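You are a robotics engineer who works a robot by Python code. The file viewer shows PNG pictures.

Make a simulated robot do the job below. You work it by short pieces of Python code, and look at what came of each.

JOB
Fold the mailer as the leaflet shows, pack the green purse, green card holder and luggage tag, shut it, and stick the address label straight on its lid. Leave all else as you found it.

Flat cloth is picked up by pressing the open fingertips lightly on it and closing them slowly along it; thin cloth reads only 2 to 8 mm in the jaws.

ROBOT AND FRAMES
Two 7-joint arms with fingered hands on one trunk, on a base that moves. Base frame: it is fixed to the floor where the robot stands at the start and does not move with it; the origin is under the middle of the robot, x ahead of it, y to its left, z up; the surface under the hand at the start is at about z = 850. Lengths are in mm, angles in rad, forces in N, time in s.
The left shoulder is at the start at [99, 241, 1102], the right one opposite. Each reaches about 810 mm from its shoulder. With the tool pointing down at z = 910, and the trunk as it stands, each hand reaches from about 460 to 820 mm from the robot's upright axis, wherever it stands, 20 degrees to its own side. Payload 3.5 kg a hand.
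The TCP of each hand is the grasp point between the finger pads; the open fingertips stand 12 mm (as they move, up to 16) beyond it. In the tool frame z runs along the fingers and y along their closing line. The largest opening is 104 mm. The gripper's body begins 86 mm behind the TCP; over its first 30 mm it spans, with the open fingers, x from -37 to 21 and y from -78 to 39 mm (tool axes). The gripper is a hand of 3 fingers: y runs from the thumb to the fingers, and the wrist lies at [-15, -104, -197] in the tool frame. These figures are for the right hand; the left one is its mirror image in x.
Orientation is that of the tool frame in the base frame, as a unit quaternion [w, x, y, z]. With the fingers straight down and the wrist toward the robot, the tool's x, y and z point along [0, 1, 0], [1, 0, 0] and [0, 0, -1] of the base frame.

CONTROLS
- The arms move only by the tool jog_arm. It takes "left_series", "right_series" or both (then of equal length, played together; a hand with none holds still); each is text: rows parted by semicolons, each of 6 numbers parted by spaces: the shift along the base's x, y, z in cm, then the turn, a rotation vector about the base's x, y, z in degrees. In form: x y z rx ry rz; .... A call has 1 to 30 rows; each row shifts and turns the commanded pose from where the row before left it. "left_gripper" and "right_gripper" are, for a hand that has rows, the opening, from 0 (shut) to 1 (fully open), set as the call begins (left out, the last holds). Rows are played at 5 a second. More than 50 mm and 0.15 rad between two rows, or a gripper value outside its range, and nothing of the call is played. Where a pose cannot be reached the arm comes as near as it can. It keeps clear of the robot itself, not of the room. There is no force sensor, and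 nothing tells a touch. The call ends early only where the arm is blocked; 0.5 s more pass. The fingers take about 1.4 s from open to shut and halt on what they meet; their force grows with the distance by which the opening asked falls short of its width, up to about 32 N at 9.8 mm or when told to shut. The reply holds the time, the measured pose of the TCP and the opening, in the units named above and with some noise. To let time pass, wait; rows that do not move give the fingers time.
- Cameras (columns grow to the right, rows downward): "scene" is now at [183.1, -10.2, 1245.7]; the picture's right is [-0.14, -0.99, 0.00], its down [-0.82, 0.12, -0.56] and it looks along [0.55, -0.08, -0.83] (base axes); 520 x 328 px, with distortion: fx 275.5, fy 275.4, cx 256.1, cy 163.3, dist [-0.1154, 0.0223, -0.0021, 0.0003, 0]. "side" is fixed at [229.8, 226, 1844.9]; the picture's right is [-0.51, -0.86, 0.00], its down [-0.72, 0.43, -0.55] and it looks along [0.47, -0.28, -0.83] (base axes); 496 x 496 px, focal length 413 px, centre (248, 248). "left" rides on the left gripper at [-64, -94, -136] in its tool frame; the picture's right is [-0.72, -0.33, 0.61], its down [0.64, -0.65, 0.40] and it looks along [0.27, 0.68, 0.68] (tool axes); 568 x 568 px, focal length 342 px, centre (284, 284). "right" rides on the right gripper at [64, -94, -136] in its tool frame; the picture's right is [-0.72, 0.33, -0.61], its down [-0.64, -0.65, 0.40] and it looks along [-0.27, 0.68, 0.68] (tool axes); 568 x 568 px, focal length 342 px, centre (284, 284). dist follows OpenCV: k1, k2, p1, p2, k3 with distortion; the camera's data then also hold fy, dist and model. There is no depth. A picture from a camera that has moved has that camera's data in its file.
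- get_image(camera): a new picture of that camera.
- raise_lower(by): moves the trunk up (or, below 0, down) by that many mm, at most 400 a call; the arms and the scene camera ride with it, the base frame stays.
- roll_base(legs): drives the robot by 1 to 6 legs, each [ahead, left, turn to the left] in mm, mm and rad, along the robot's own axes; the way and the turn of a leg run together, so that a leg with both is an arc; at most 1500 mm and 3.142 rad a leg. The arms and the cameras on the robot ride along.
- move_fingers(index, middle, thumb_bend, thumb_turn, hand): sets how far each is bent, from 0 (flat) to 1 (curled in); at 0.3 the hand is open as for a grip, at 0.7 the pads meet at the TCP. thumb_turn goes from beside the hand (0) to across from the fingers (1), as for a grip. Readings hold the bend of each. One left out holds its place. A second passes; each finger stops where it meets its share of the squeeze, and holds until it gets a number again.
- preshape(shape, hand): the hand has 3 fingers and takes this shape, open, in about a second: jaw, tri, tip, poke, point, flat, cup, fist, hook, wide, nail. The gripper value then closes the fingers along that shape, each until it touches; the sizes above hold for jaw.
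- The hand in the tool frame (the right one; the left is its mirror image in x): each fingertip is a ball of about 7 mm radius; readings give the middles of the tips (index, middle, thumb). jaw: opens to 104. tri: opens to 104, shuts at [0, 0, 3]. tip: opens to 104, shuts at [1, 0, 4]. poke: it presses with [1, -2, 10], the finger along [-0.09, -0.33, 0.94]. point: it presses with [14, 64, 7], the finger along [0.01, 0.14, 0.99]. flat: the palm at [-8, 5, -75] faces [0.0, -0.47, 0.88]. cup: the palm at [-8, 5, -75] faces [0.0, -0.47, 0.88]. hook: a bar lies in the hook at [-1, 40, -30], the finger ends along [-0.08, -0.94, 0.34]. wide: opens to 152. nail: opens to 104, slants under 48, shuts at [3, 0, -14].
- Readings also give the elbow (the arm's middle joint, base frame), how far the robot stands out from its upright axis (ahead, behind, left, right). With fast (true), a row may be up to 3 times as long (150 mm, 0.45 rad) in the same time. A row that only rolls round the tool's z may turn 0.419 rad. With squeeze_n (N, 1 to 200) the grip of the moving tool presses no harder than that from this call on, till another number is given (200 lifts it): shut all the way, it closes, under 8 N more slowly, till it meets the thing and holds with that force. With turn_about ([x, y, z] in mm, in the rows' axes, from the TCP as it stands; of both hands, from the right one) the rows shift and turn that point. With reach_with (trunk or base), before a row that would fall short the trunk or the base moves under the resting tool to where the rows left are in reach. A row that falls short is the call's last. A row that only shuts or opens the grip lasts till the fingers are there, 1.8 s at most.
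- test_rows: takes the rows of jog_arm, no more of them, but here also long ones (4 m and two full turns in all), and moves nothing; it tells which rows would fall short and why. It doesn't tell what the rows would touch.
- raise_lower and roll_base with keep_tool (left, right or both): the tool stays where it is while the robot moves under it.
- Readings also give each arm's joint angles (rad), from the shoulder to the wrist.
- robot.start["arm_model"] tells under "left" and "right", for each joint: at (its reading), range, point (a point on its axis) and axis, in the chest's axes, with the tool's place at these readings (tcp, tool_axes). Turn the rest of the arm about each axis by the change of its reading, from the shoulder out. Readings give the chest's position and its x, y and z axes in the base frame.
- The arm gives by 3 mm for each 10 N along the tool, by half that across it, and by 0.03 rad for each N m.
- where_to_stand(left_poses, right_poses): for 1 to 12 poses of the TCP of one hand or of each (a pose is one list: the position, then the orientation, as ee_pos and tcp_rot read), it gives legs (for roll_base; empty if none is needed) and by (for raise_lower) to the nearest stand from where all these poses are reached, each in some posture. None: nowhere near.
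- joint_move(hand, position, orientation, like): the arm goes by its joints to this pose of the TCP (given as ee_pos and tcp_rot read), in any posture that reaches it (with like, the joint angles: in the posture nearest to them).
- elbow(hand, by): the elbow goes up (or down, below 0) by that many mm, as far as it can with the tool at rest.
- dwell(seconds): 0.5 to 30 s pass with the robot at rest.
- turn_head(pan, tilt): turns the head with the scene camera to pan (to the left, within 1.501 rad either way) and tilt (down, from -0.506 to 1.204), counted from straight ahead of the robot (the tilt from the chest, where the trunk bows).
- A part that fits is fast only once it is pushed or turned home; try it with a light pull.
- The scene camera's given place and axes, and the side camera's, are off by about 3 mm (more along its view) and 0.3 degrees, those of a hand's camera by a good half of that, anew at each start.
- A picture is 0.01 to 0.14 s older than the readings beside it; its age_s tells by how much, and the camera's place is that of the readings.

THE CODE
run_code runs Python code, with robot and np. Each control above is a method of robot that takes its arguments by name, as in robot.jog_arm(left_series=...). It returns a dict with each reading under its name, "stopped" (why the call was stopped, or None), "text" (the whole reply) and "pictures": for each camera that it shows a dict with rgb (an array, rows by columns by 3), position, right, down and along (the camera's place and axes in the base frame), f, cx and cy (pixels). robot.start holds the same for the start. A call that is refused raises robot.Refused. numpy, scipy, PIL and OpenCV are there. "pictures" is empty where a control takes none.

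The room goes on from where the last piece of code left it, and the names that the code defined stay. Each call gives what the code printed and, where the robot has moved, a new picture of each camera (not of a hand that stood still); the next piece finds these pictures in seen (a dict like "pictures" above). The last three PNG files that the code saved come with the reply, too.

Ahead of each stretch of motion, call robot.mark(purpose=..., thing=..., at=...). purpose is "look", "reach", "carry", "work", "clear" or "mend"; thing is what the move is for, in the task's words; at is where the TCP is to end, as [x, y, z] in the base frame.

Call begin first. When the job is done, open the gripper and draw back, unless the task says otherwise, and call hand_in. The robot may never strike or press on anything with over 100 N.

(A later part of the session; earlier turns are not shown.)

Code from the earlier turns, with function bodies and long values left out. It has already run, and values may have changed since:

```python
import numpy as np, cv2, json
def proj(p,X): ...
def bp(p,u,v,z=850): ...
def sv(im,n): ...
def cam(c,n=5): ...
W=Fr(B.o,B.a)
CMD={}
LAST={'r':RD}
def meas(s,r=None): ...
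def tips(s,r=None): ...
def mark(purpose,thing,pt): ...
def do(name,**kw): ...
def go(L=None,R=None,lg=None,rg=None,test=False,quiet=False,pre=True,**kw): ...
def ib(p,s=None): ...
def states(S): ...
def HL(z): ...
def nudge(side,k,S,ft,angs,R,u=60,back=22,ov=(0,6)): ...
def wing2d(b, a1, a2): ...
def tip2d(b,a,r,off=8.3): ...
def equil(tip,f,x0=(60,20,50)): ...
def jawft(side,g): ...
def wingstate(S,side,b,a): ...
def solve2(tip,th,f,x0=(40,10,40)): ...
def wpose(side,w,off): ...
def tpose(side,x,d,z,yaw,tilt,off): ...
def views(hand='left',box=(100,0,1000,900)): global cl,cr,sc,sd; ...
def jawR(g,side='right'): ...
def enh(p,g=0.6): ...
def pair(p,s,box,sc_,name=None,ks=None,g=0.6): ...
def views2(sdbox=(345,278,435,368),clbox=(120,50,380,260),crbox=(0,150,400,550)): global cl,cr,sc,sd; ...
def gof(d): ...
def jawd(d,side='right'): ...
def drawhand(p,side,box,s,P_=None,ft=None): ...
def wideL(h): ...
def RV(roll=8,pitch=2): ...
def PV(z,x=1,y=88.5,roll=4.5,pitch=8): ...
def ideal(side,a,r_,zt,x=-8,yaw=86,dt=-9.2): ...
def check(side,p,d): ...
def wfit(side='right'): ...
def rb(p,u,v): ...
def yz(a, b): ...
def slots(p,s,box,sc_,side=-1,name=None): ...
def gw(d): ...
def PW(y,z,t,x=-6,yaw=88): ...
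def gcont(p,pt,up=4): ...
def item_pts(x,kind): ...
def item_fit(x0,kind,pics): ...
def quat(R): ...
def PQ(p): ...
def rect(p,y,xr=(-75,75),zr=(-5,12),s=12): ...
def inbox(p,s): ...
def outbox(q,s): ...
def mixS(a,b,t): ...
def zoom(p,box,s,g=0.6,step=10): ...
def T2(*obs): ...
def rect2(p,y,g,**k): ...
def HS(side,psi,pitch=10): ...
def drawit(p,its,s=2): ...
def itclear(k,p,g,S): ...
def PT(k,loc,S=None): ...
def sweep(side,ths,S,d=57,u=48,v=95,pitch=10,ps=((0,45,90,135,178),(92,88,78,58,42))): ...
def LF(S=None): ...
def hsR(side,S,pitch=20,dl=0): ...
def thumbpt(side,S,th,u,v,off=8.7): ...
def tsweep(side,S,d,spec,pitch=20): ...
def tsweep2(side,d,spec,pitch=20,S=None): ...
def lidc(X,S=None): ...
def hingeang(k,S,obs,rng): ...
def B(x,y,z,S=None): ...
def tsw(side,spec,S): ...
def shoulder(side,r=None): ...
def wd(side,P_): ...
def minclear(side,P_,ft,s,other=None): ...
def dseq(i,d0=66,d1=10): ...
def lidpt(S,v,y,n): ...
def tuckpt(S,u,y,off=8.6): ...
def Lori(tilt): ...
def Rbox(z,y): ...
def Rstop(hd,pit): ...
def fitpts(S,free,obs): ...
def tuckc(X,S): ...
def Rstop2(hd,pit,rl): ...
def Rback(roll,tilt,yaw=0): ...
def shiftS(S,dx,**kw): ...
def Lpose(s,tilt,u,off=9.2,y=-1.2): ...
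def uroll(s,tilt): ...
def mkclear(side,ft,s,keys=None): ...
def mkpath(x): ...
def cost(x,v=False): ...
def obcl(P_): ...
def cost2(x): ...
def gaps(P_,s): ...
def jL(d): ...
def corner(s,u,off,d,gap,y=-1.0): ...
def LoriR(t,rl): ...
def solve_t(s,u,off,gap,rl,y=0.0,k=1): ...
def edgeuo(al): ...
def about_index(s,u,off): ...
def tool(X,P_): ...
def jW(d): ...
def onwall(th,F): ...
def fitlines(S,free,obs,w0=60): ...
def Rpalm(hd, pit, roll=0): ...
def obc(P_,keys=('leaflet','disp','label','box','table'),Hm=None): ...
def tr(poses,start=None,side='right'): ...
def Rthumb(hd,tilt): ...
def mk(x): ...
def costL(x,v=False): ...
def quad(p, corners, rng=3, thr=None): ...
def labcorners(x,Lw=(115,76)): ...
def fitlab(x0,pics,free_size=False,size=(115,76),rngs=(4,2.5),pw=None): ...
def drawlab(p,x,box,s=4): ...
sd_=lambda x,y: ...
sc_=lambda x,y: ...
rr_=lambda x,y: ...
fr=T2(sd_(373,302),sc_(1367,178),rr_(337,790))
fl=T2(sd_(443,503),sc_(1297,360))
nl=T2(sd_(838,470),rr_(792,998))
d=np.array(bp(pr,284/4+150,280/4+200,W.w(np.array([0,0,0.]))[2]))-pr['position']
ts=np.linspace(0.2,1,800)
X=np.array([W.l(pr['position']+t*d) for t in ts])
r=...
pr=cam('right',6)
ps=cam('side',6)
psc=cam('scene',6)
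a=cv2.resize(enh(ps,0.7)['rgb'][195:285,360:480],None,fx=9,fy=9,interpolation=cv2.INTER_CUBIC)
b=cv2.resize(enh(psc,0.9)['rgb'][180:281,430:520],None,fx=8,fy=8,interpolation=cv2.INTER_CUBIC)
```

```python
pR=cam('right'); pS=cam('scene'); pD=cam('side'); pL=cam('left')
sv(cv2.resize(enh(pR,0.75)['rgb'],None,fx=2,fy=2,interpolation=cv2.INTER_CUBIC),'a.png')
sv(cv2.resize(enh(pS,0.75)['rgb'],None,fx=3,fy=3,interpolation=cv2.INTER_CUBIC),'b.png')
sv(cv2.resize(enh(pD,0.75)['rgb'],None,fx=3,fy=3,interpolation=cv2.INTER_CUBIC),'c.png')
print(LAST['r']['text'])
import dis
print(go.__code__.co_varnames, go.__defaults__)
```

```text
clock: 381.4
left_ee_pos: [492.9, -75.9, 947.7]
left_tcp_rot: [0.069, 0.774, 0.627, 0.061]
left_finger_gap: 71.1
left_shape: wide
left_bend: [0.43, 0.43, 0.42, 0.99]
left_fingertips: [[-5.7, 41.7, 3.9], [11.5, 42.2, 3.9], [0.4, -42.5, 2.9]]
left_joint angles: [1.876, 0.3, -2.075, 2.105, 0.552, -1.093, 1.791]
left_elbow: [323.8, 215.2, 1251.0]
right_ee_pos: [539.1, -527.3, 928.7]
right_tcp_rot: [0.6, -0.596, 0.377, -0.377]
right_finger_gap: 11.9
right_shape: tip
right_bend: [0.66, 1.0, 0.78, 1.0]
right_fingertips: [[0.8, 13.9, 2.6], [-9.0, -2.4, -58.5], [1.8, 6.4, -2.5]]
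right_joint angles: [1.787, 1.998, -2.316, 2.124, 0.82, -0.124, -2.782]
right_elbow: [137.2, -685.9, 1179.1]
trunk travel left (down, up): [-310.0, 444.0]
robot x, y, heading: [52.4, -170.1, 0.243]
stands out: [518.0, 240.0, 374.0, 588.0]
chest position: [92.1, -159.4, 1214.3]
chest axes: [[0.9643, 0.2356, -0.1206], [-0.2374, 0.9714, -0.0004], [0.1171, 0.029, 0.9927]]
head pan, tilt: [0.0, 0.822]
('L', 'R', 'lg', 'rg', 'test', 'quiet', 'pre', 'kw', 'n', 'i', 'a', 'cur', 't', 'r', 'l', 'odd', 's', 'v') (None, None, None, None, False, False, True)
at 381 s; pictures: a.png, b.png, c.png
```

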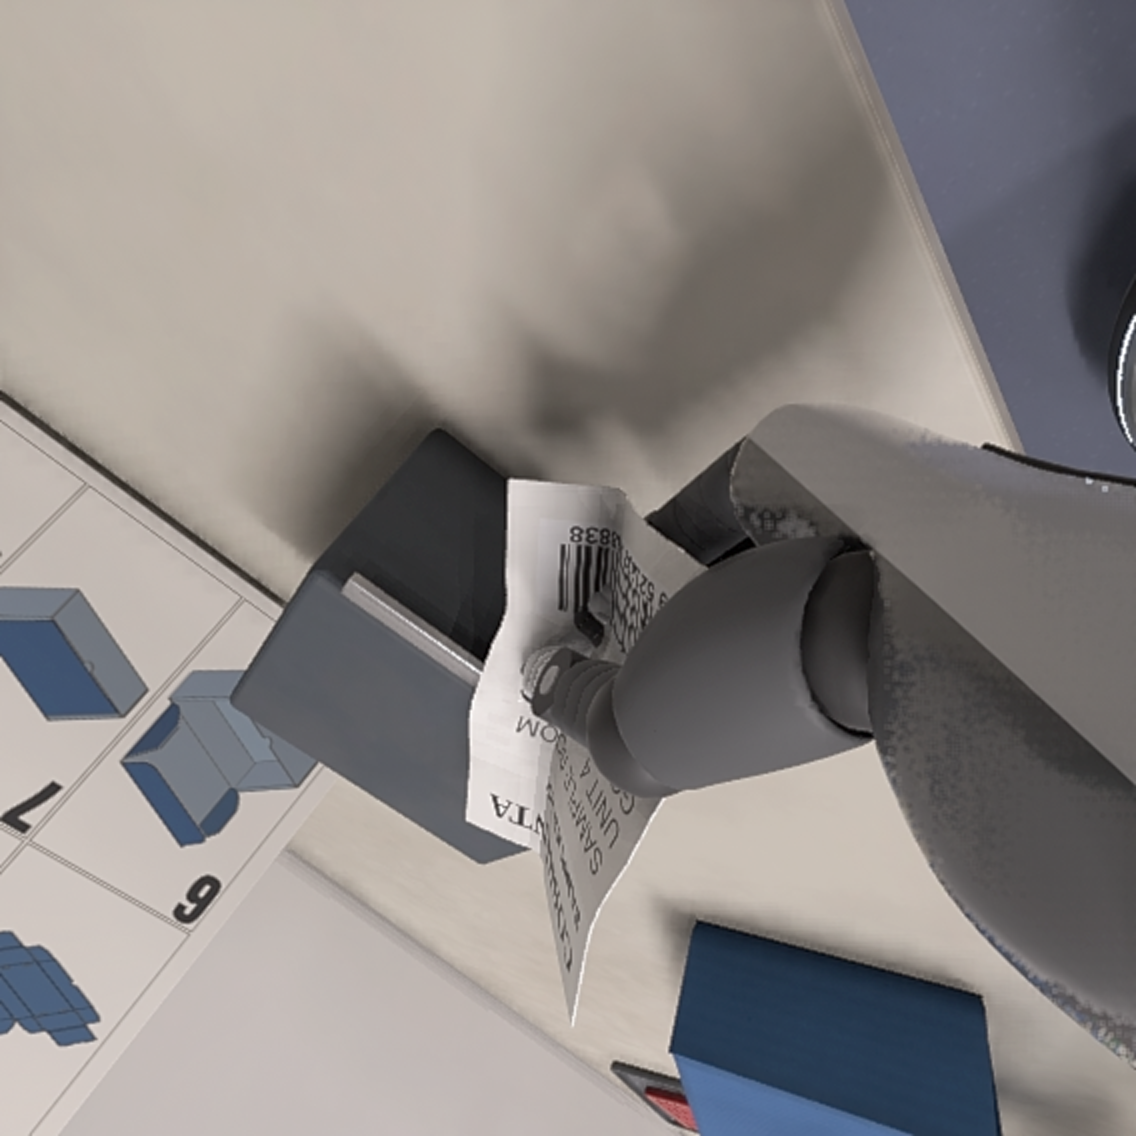

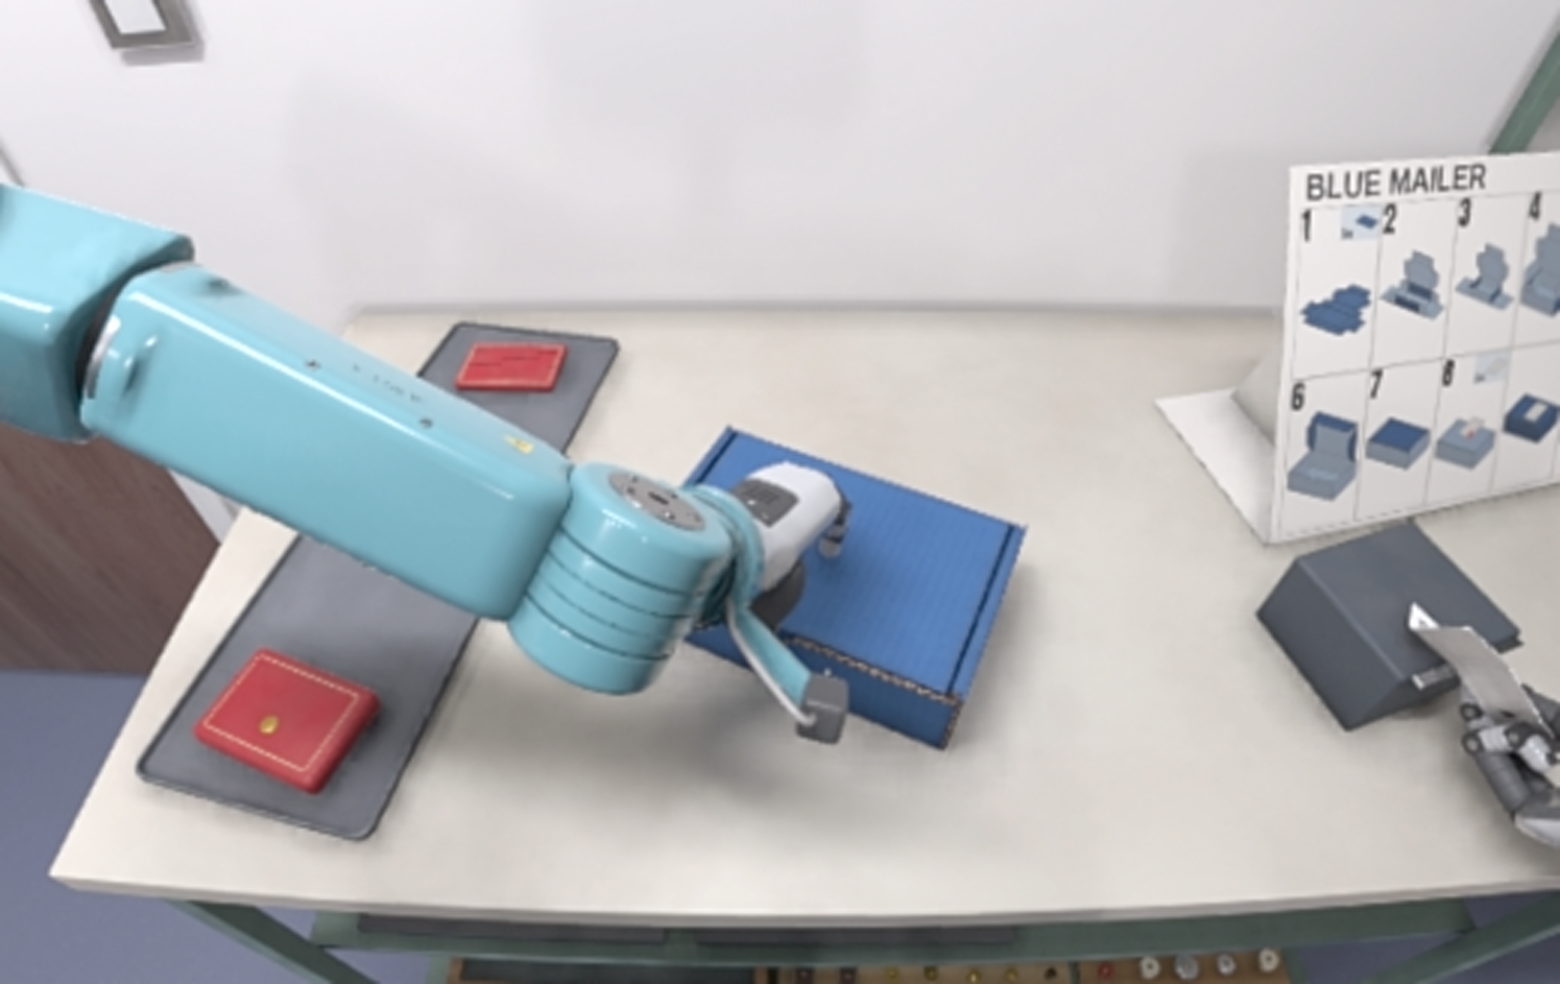

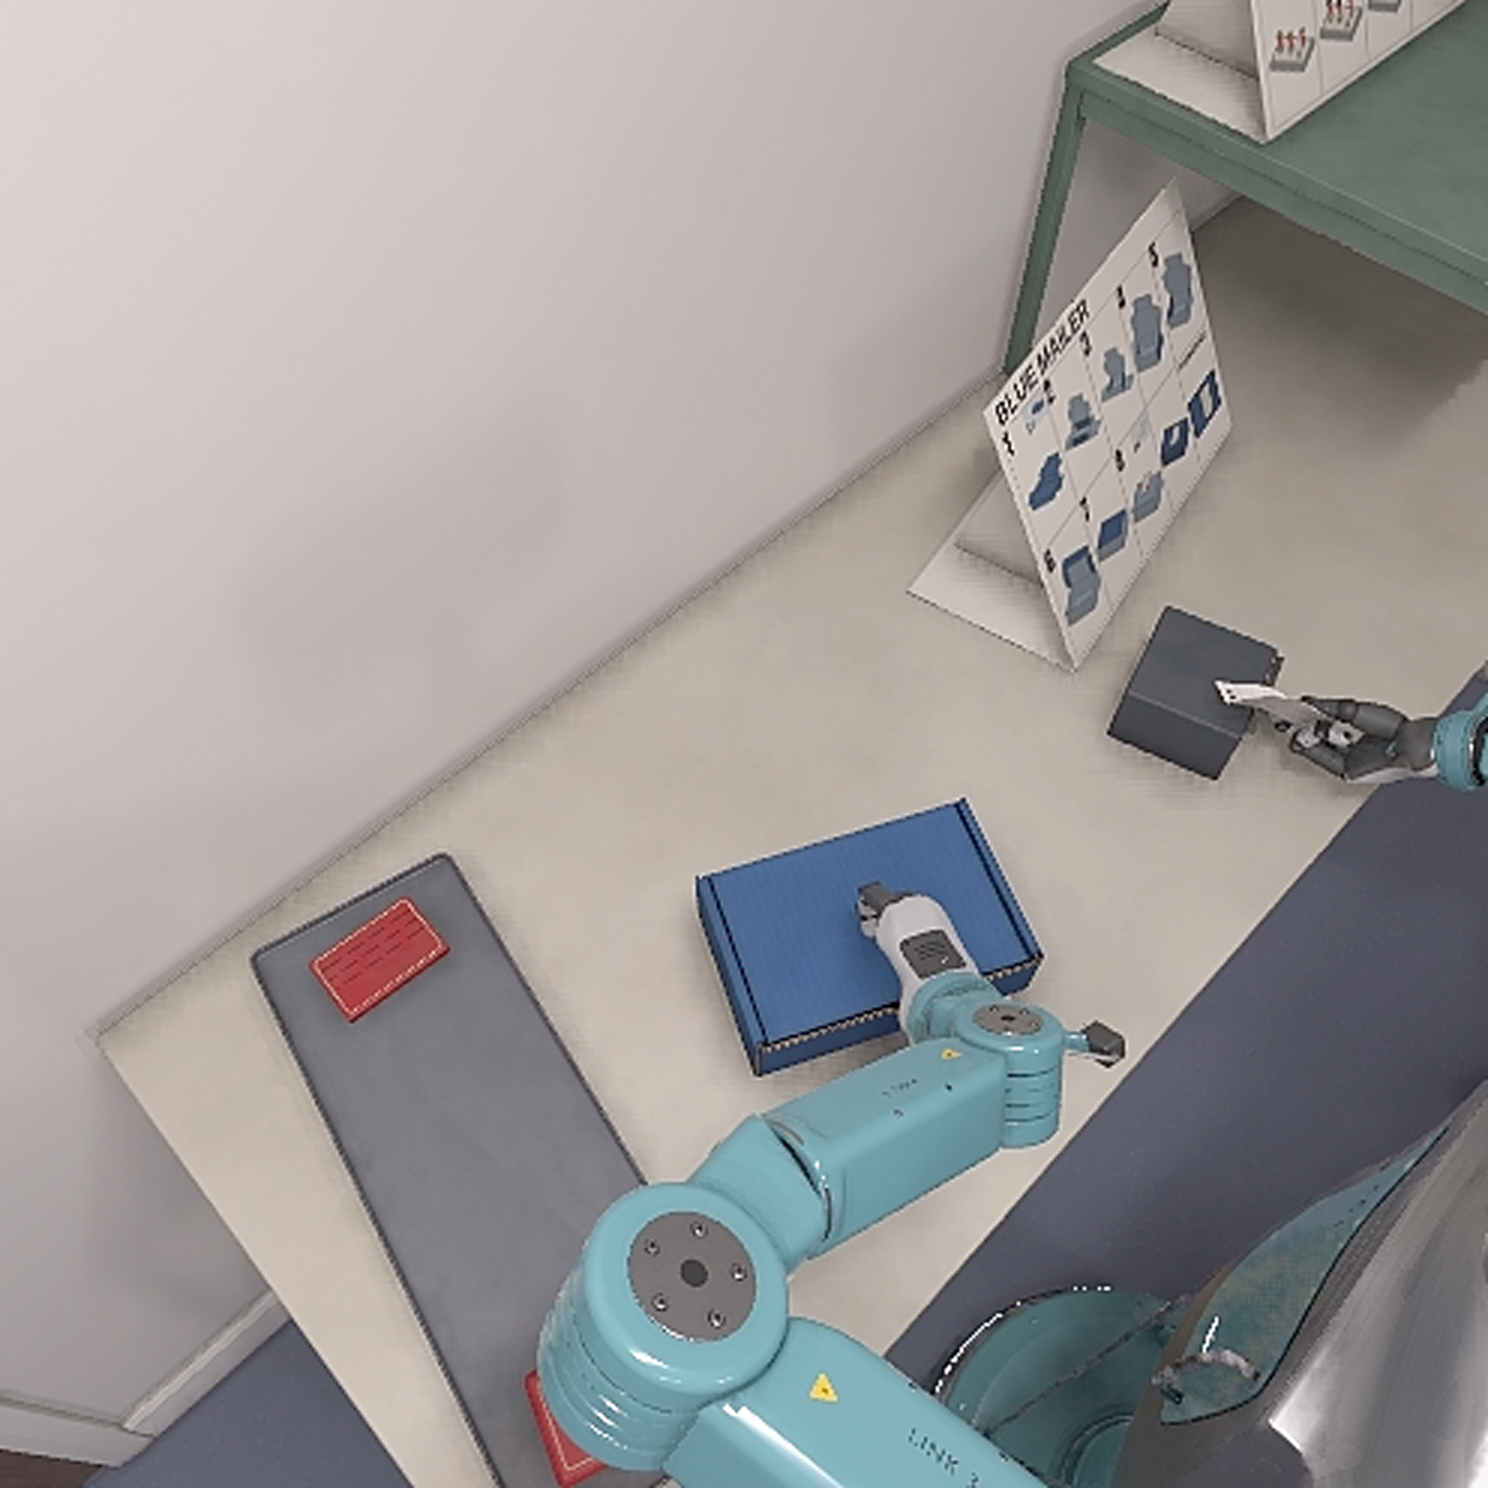

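```python
def crop(p,box,s,g=0.75):
    x0,y0,x1,y1=box
    return cv2.resize(enh(p,g)['rgb'][y0:y1,x0:x1],None,fx=s,fy=s,interpolation=cv2.INTER_CUBIC).copy()
pR=cam('right',10); pS=cam('scene',10); pD=cam('side',10)
def ov(p,box,s,X,g=0.75):
    im=crop(p,box,s,g)
    for k,x in enumerate(X):
        u=(proj(p,W.w(np.array([x])))[0]+0.5-box[:2])*s
        cv2.circle(im,tuple(int(v) for v in u),4,[(255,0,0),(0,255,0),(0,0,255),(255,255,0),(255,0,255),(0,255,255)][k%6],-1)
    return im
t=tips('right'); print(t)
sv(ov(pR,np.array([210,200,400,520]),5,t),'a.png')
sv(ov(pS,np.array([440,180,520,290]),12,t),'b.png')
sv(ov(pD,np.array([390,205,490,275]),14,t),'c.png')
```

```text
[[-104.4 -388.7   64.8]
 [-166.3 -391.6   80.8]
 [-109.2 -390.7   72.3]]
at 381 s; pictures: a.png, b.png, c.png
```

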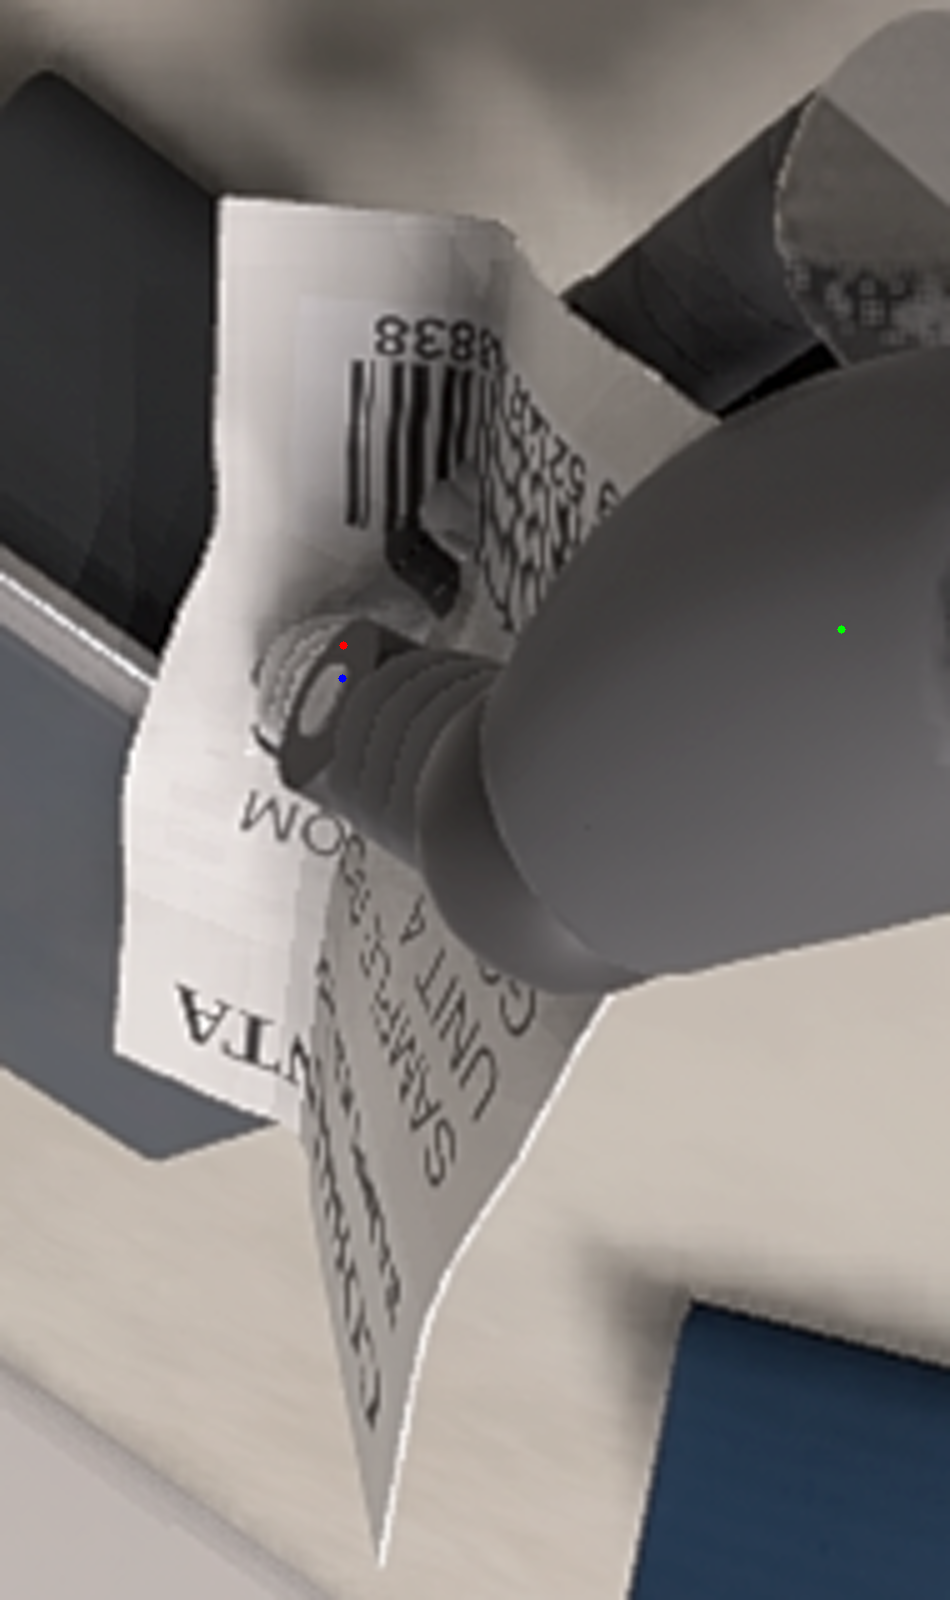

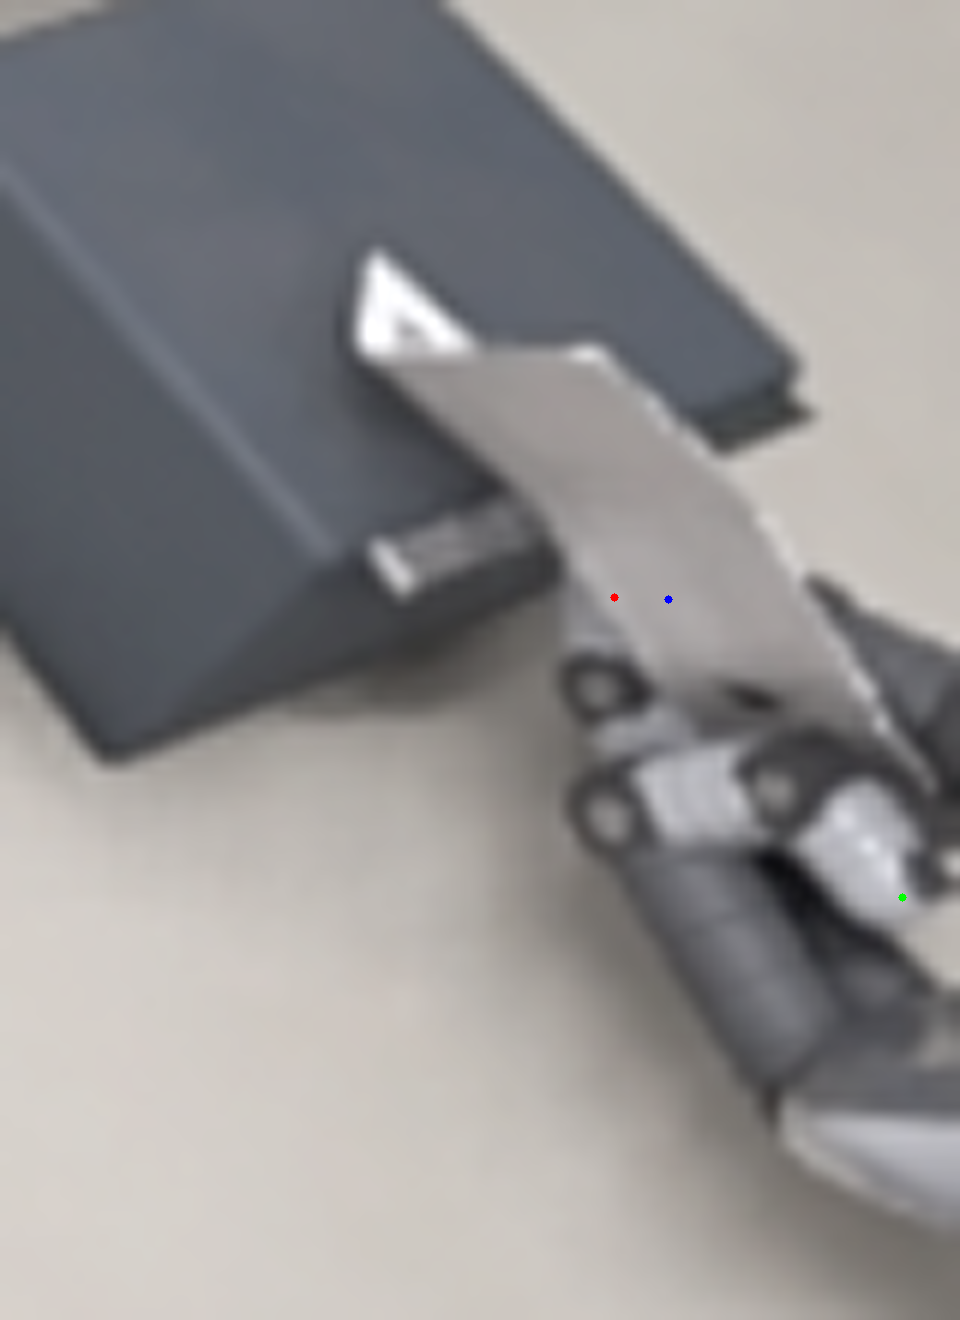

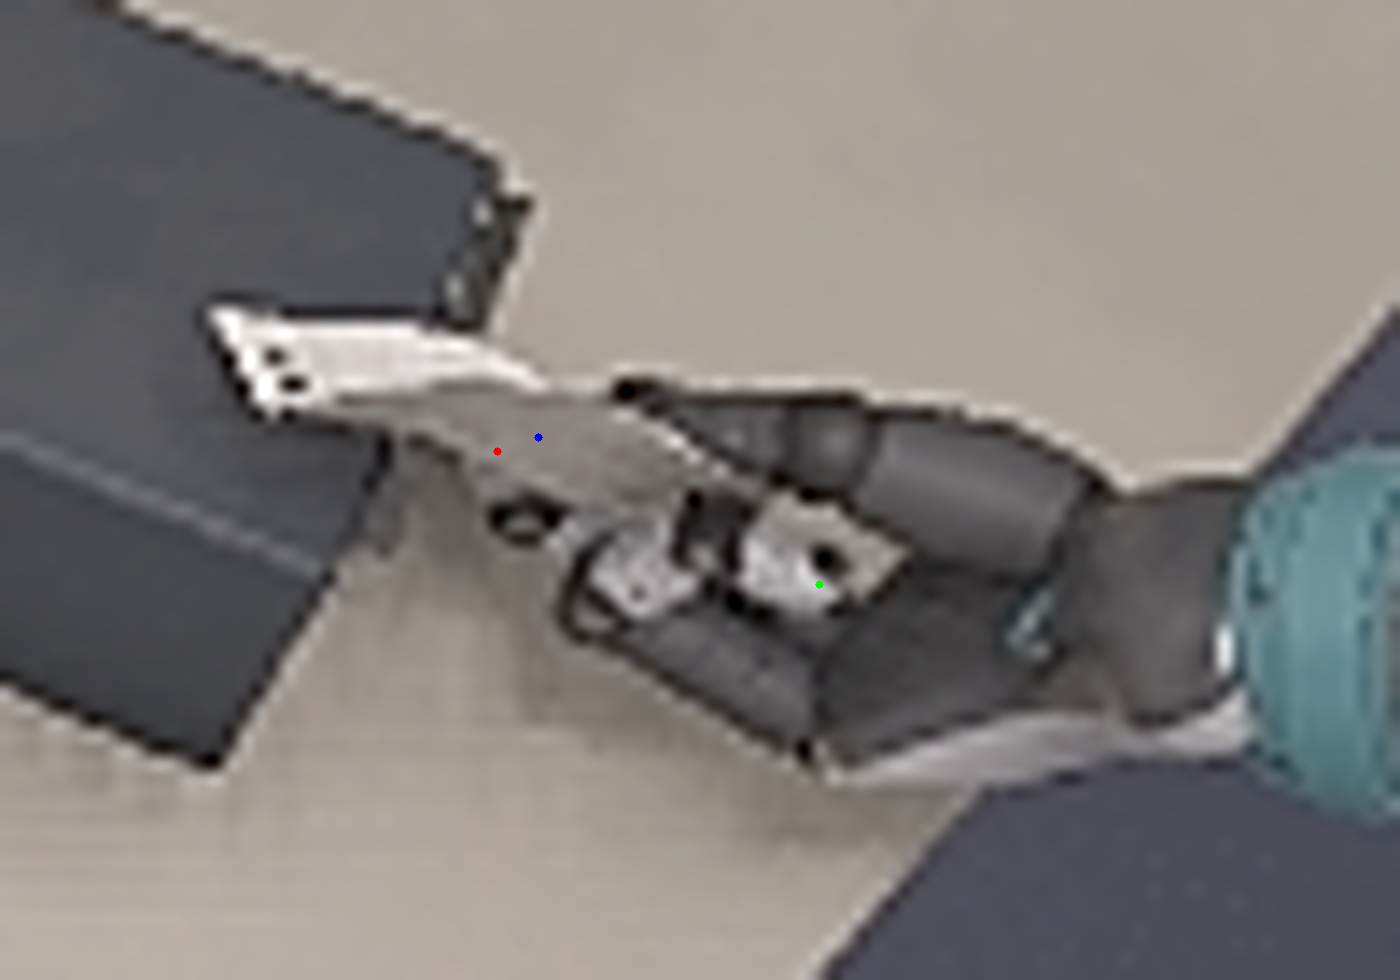

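```python
CMD['right']=meas('right')
mark('mend','address label',CMD['right'][0])
r=do('move_fingers',middle=0.56,hand='right')
print(r['right_bend'],r['right_fingertips'])
pR=cam('right',5); pS=cam('scene',5); pD=cam('side',5)
t=tips('right'); print(t)
sv(ov(pR,np.array([170,170,450,520]),4,t),'a.png')
sv(ov(pS,np.array([420,170,520,290]),9,t),'b.png')
sv(ov(pD,np.array([380,195,490,285]),10,t),'c.png')
```

```text
[0.66, 0.8, 0.79, 1.0] [[0.8, 13.9, 2.6], [-10.0, 7.0, -27.7], [1.8, 6.4, -2.5]]
[[-104.4 -388.7   64.9]
 [-136.3 -384.3   71.7]
 [-109.2 -390.7   72.4]]
at 383 s; pictures: scene, right, side, a.png, b.png, c.png
```

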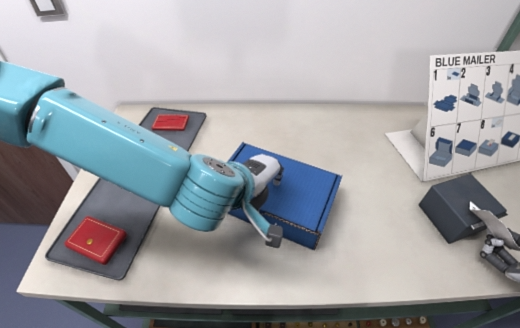

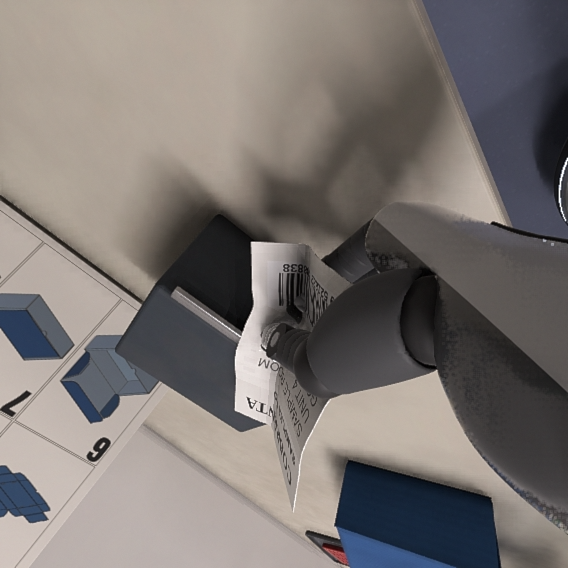

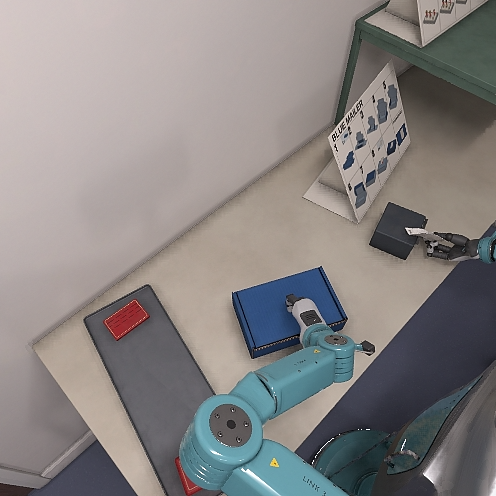

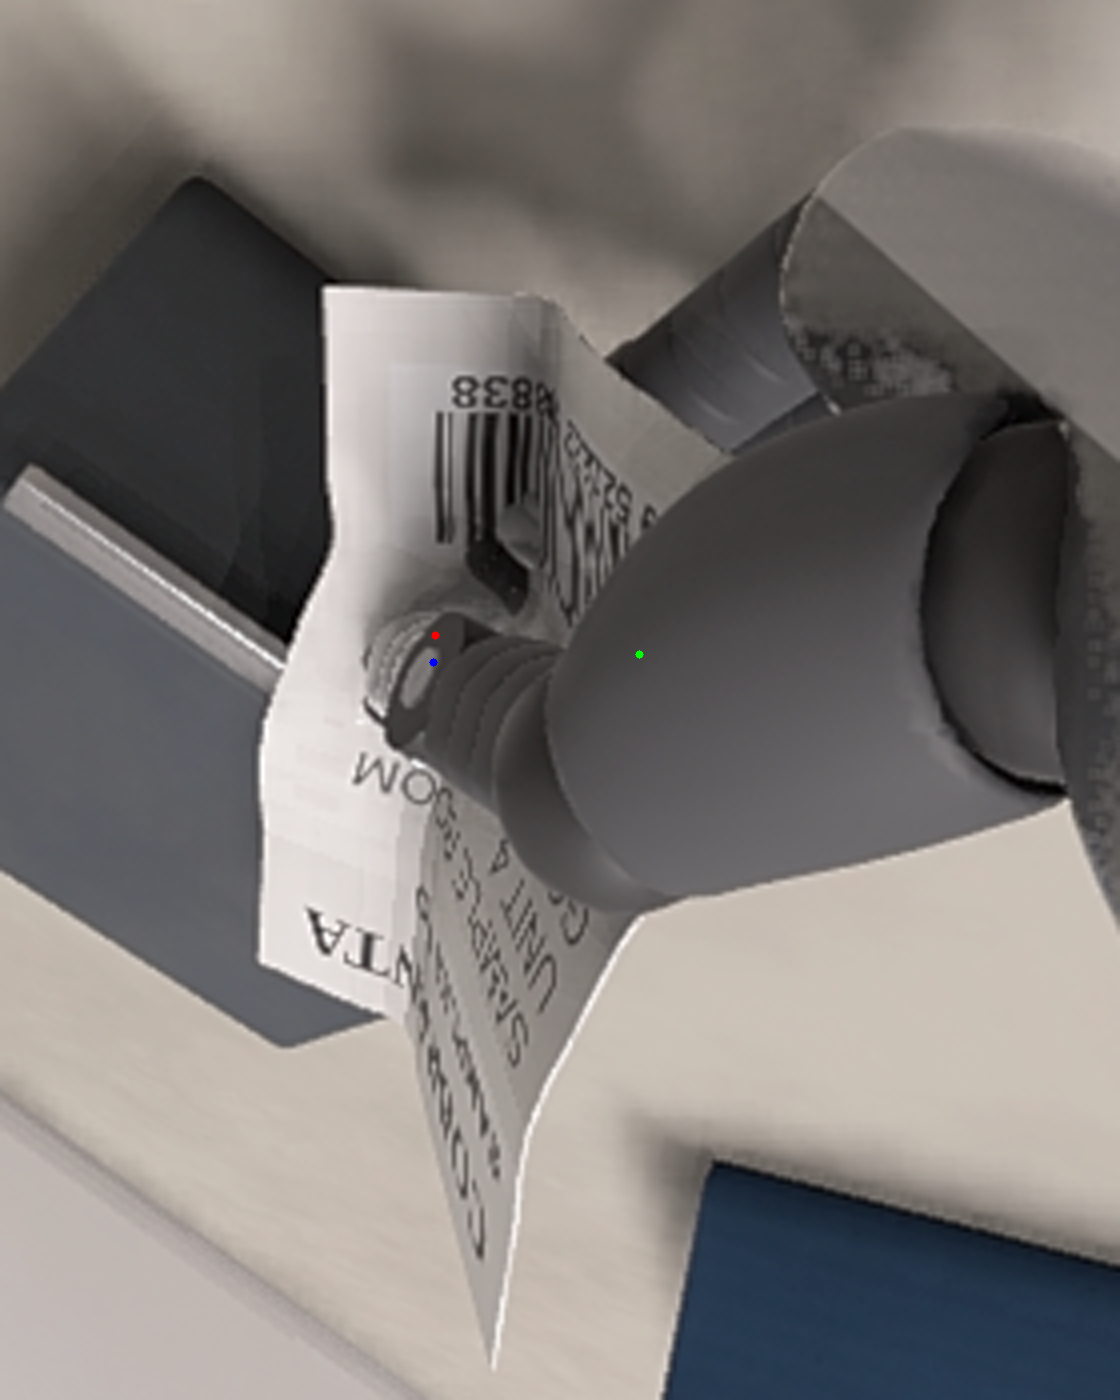

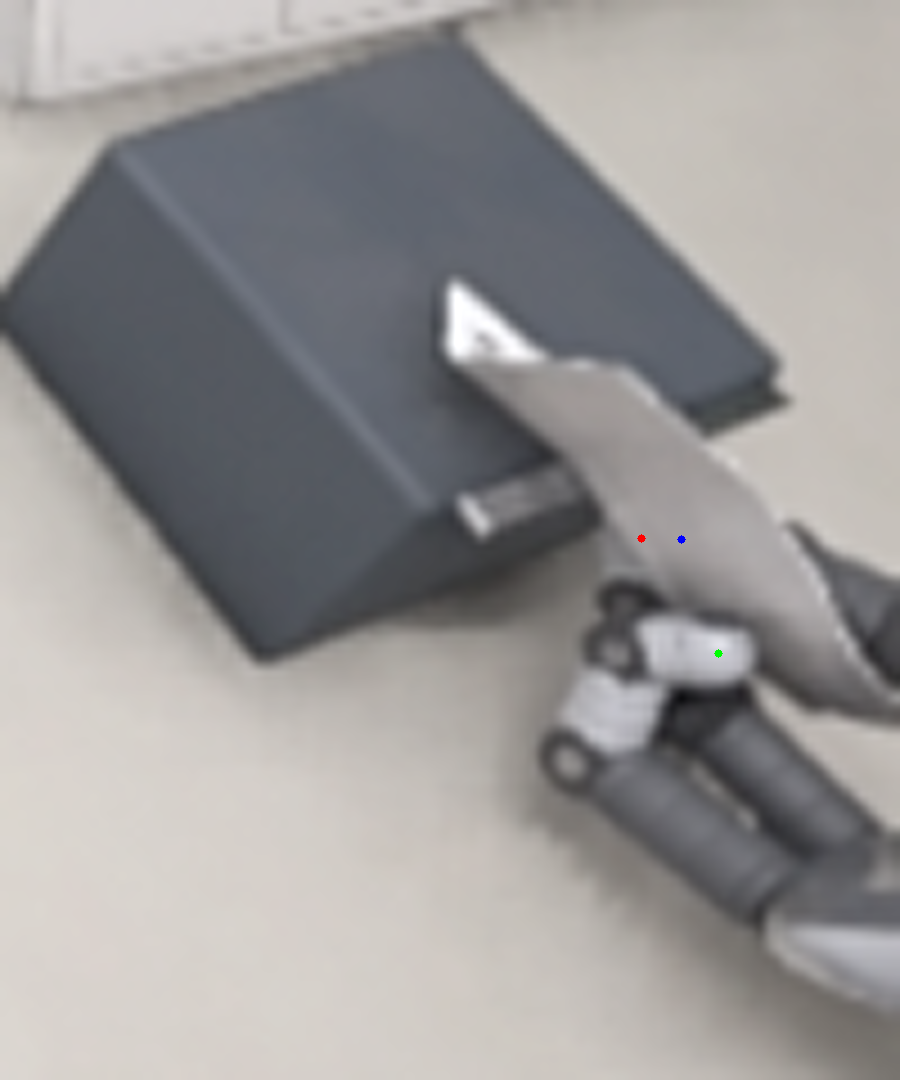

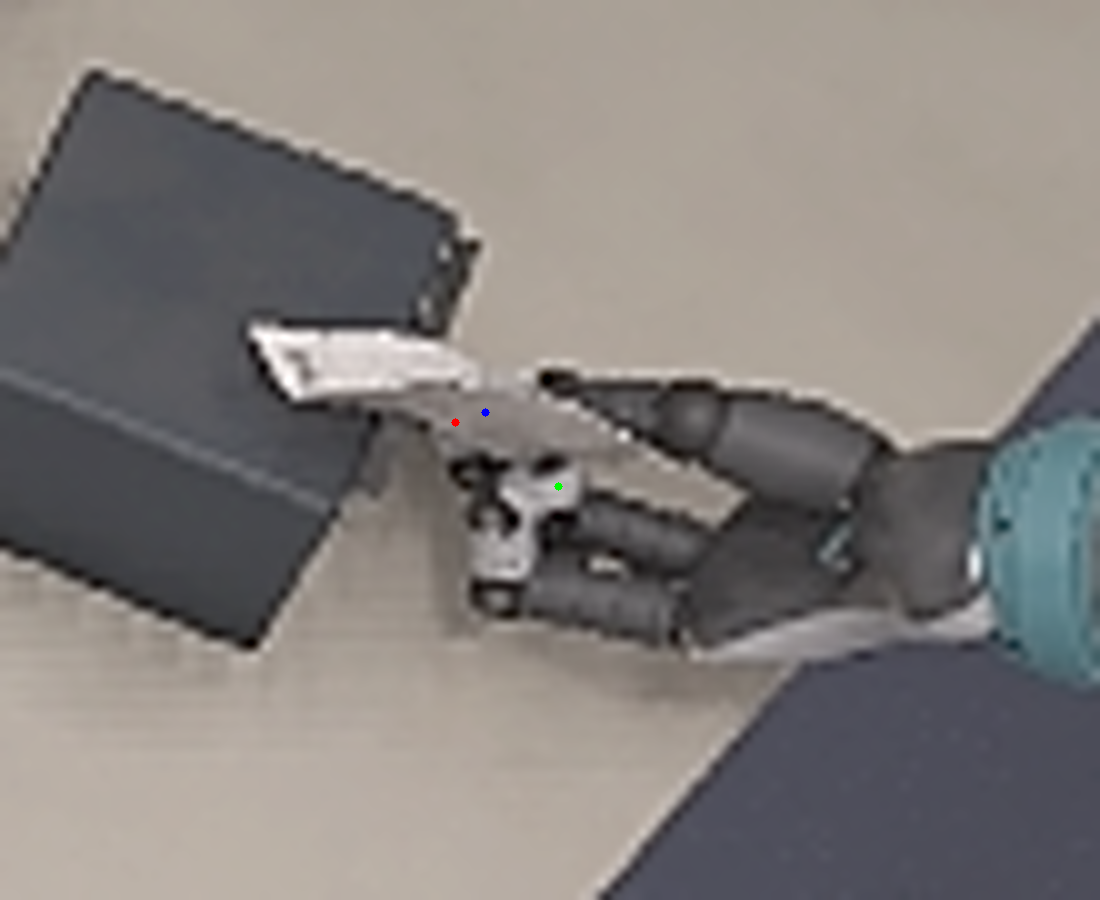

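```python
def px(box,s,u,v): return (box[0]+u/s-0.5,box[1]+v/s-0.5)
bR=(170,170);bS=(420,170);bD=(380,195)
T,R=meas('right')
for n,a,b in [('farL',(493,1368),(615,365)),('farR',(260,962),(455,280)),('farC',(405,1020),(450,358))]:
    X,res=T2((pR,*px(bR,4,*a)),(pS,*px(bS,9,*b))); print(n,X.round(1),res,'tool',((X-T)@R).round(1))
print(LAST['r']['text'])
```

```text
farL [-102.5 -336.5  132.4] [0.1, 0.1] tool [-50.  -53.4  15.4]
farR [ -51.2 -354.5   89.7] [0.3, 0.3] tool [-21.9 -10.5  61.7]
farC [ -72.5 -340.9   91.4] [0.3, 0.3] tool [-39.5 -12.3  43.6]
clock: 382.5
left_ee_pos: [493.0, -75.9, 947.9]
left_tcp_rot: [0.069, 0.774, 0.627, 0.061]
left_finger_gap: 71.1
left_shape: wide
left_bend: [0.43, 0.43, 0.42, 0.99]
left_fingertips: [[-5.7, 41.7, 3.9], [11.5, 42.2, 3.9], [0.4, -42.5, 2.9]]
left_joint angles: [1.876, 0.3, -2.075, 2.105, 0.552, -1.093, 1.791]
left_elbow: [323.8, 215.2, 1251.0]
right_ee_pos: [539.1, -527.3, 928.8]
right_tcp_rot: [0.6, -0.596, 0.377, -0.378]
right_finger_gap: 0.0
right_shape: fingers
right_bend: [0.66, 0.8, 0.79, 1.0]
right_fingertips: [[0.8, 13.9, 2.6], [-10.0, 7.0, -27.7], [1.8, 6.4, -2.5]]
right_joint angles: [1.787, 1.998, -2.316, 2.126, 0.82, -0.124, -2.782]
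right_elbow: [137.2, -685.9, 1179.1]
trunk travel left (down, up): [-310.0, 444.0]
robot x, y, heading: [52.4, -170.1, 0.243]
stands out: [518.0, 240.0, 374.0, 588.0]
chest position: [92.1, -159.4, 1214.3]
chest axes: [[0.9643, 0.2356, -0.1206], [-0.2374, 0.9714, -0.0004], [0.1171, 0.029, 0.9927]]
head pan, tilt: [0.0, 0.822]
at 383 s; pictures: none, as the robot has not moved
```

```python
import time
time.sleep(1.0)
pR=cam('right',5); pS=cam('scene',5); pD=cam('side',5)
r=robot.get_image(camera='scene'); print(r['text'][:1200])
sv(ov(pS,np.array([420,170,520,290]),9,t),'b.png')
```

```text
taken
at 383 s; pictures: b.png
```

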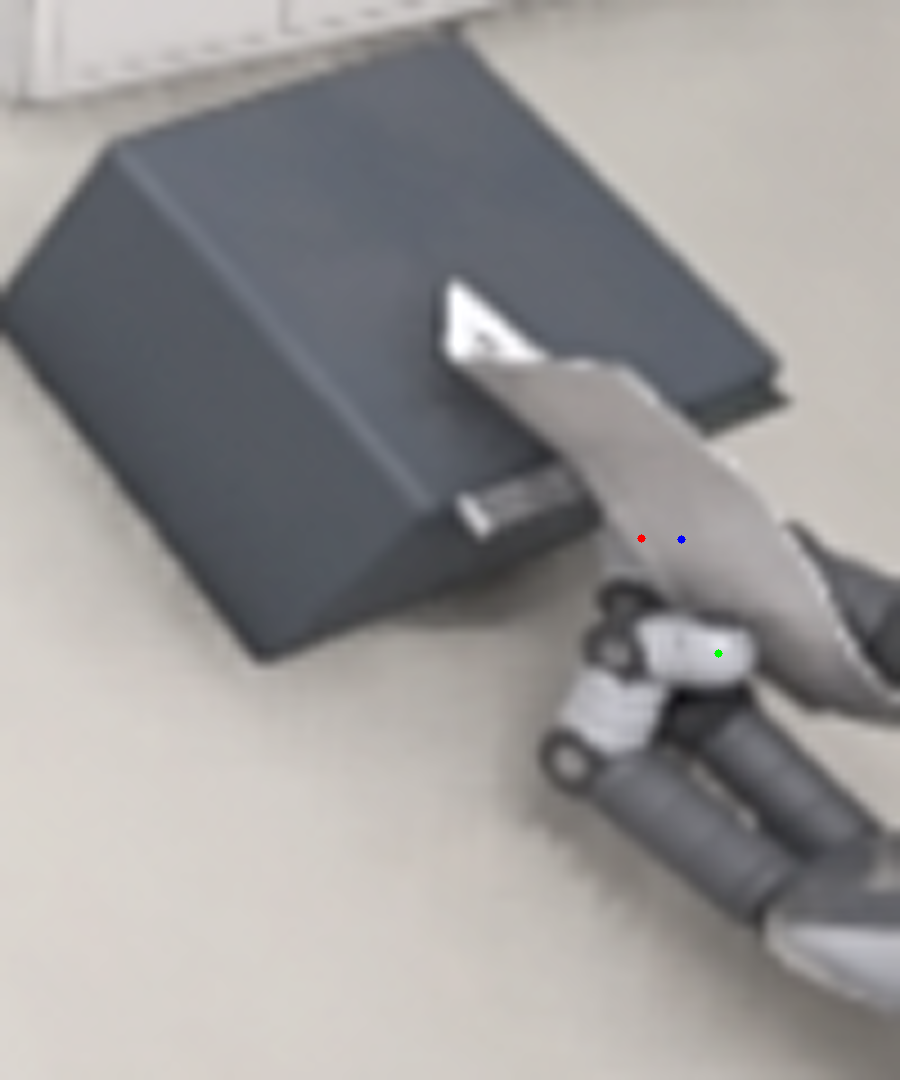

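```python
def look3(n=5):
    global pR,pS,pD,t
    pR=cam('right',n); pS=cam('scene',n); pD=cam('side',n)
    t=tips('right'); print(t.round(1))
    sv(ov(pR,np.array([170,170,450,520]),4,t),'a.png')
    sv(ov(pS,np.array([420,170,520,290]),9,t),'b.png')
    sv(ov(pD,np.array([380,195,490,285]),10,t),'c.png')
r=do('move_fingers',thumb_bend=0.735,hand='right')
print(r['right_bend'],r['right_fingertips'])
look3()
```

```text
[0.67, 0.64, 0.72, 1.0] [[1.9, 13.0, 1.4], [-12.1, 20.3, -4.0], [-0.9, -4.6, 2.0]]
[[-103.4 -389.6   62.4]
 [-111.5 -377.    55.1]
 [-103.3 -386.8   80. ]]
at 384 s; pictures: scene, right, side, a.png, b.png, c.png
```

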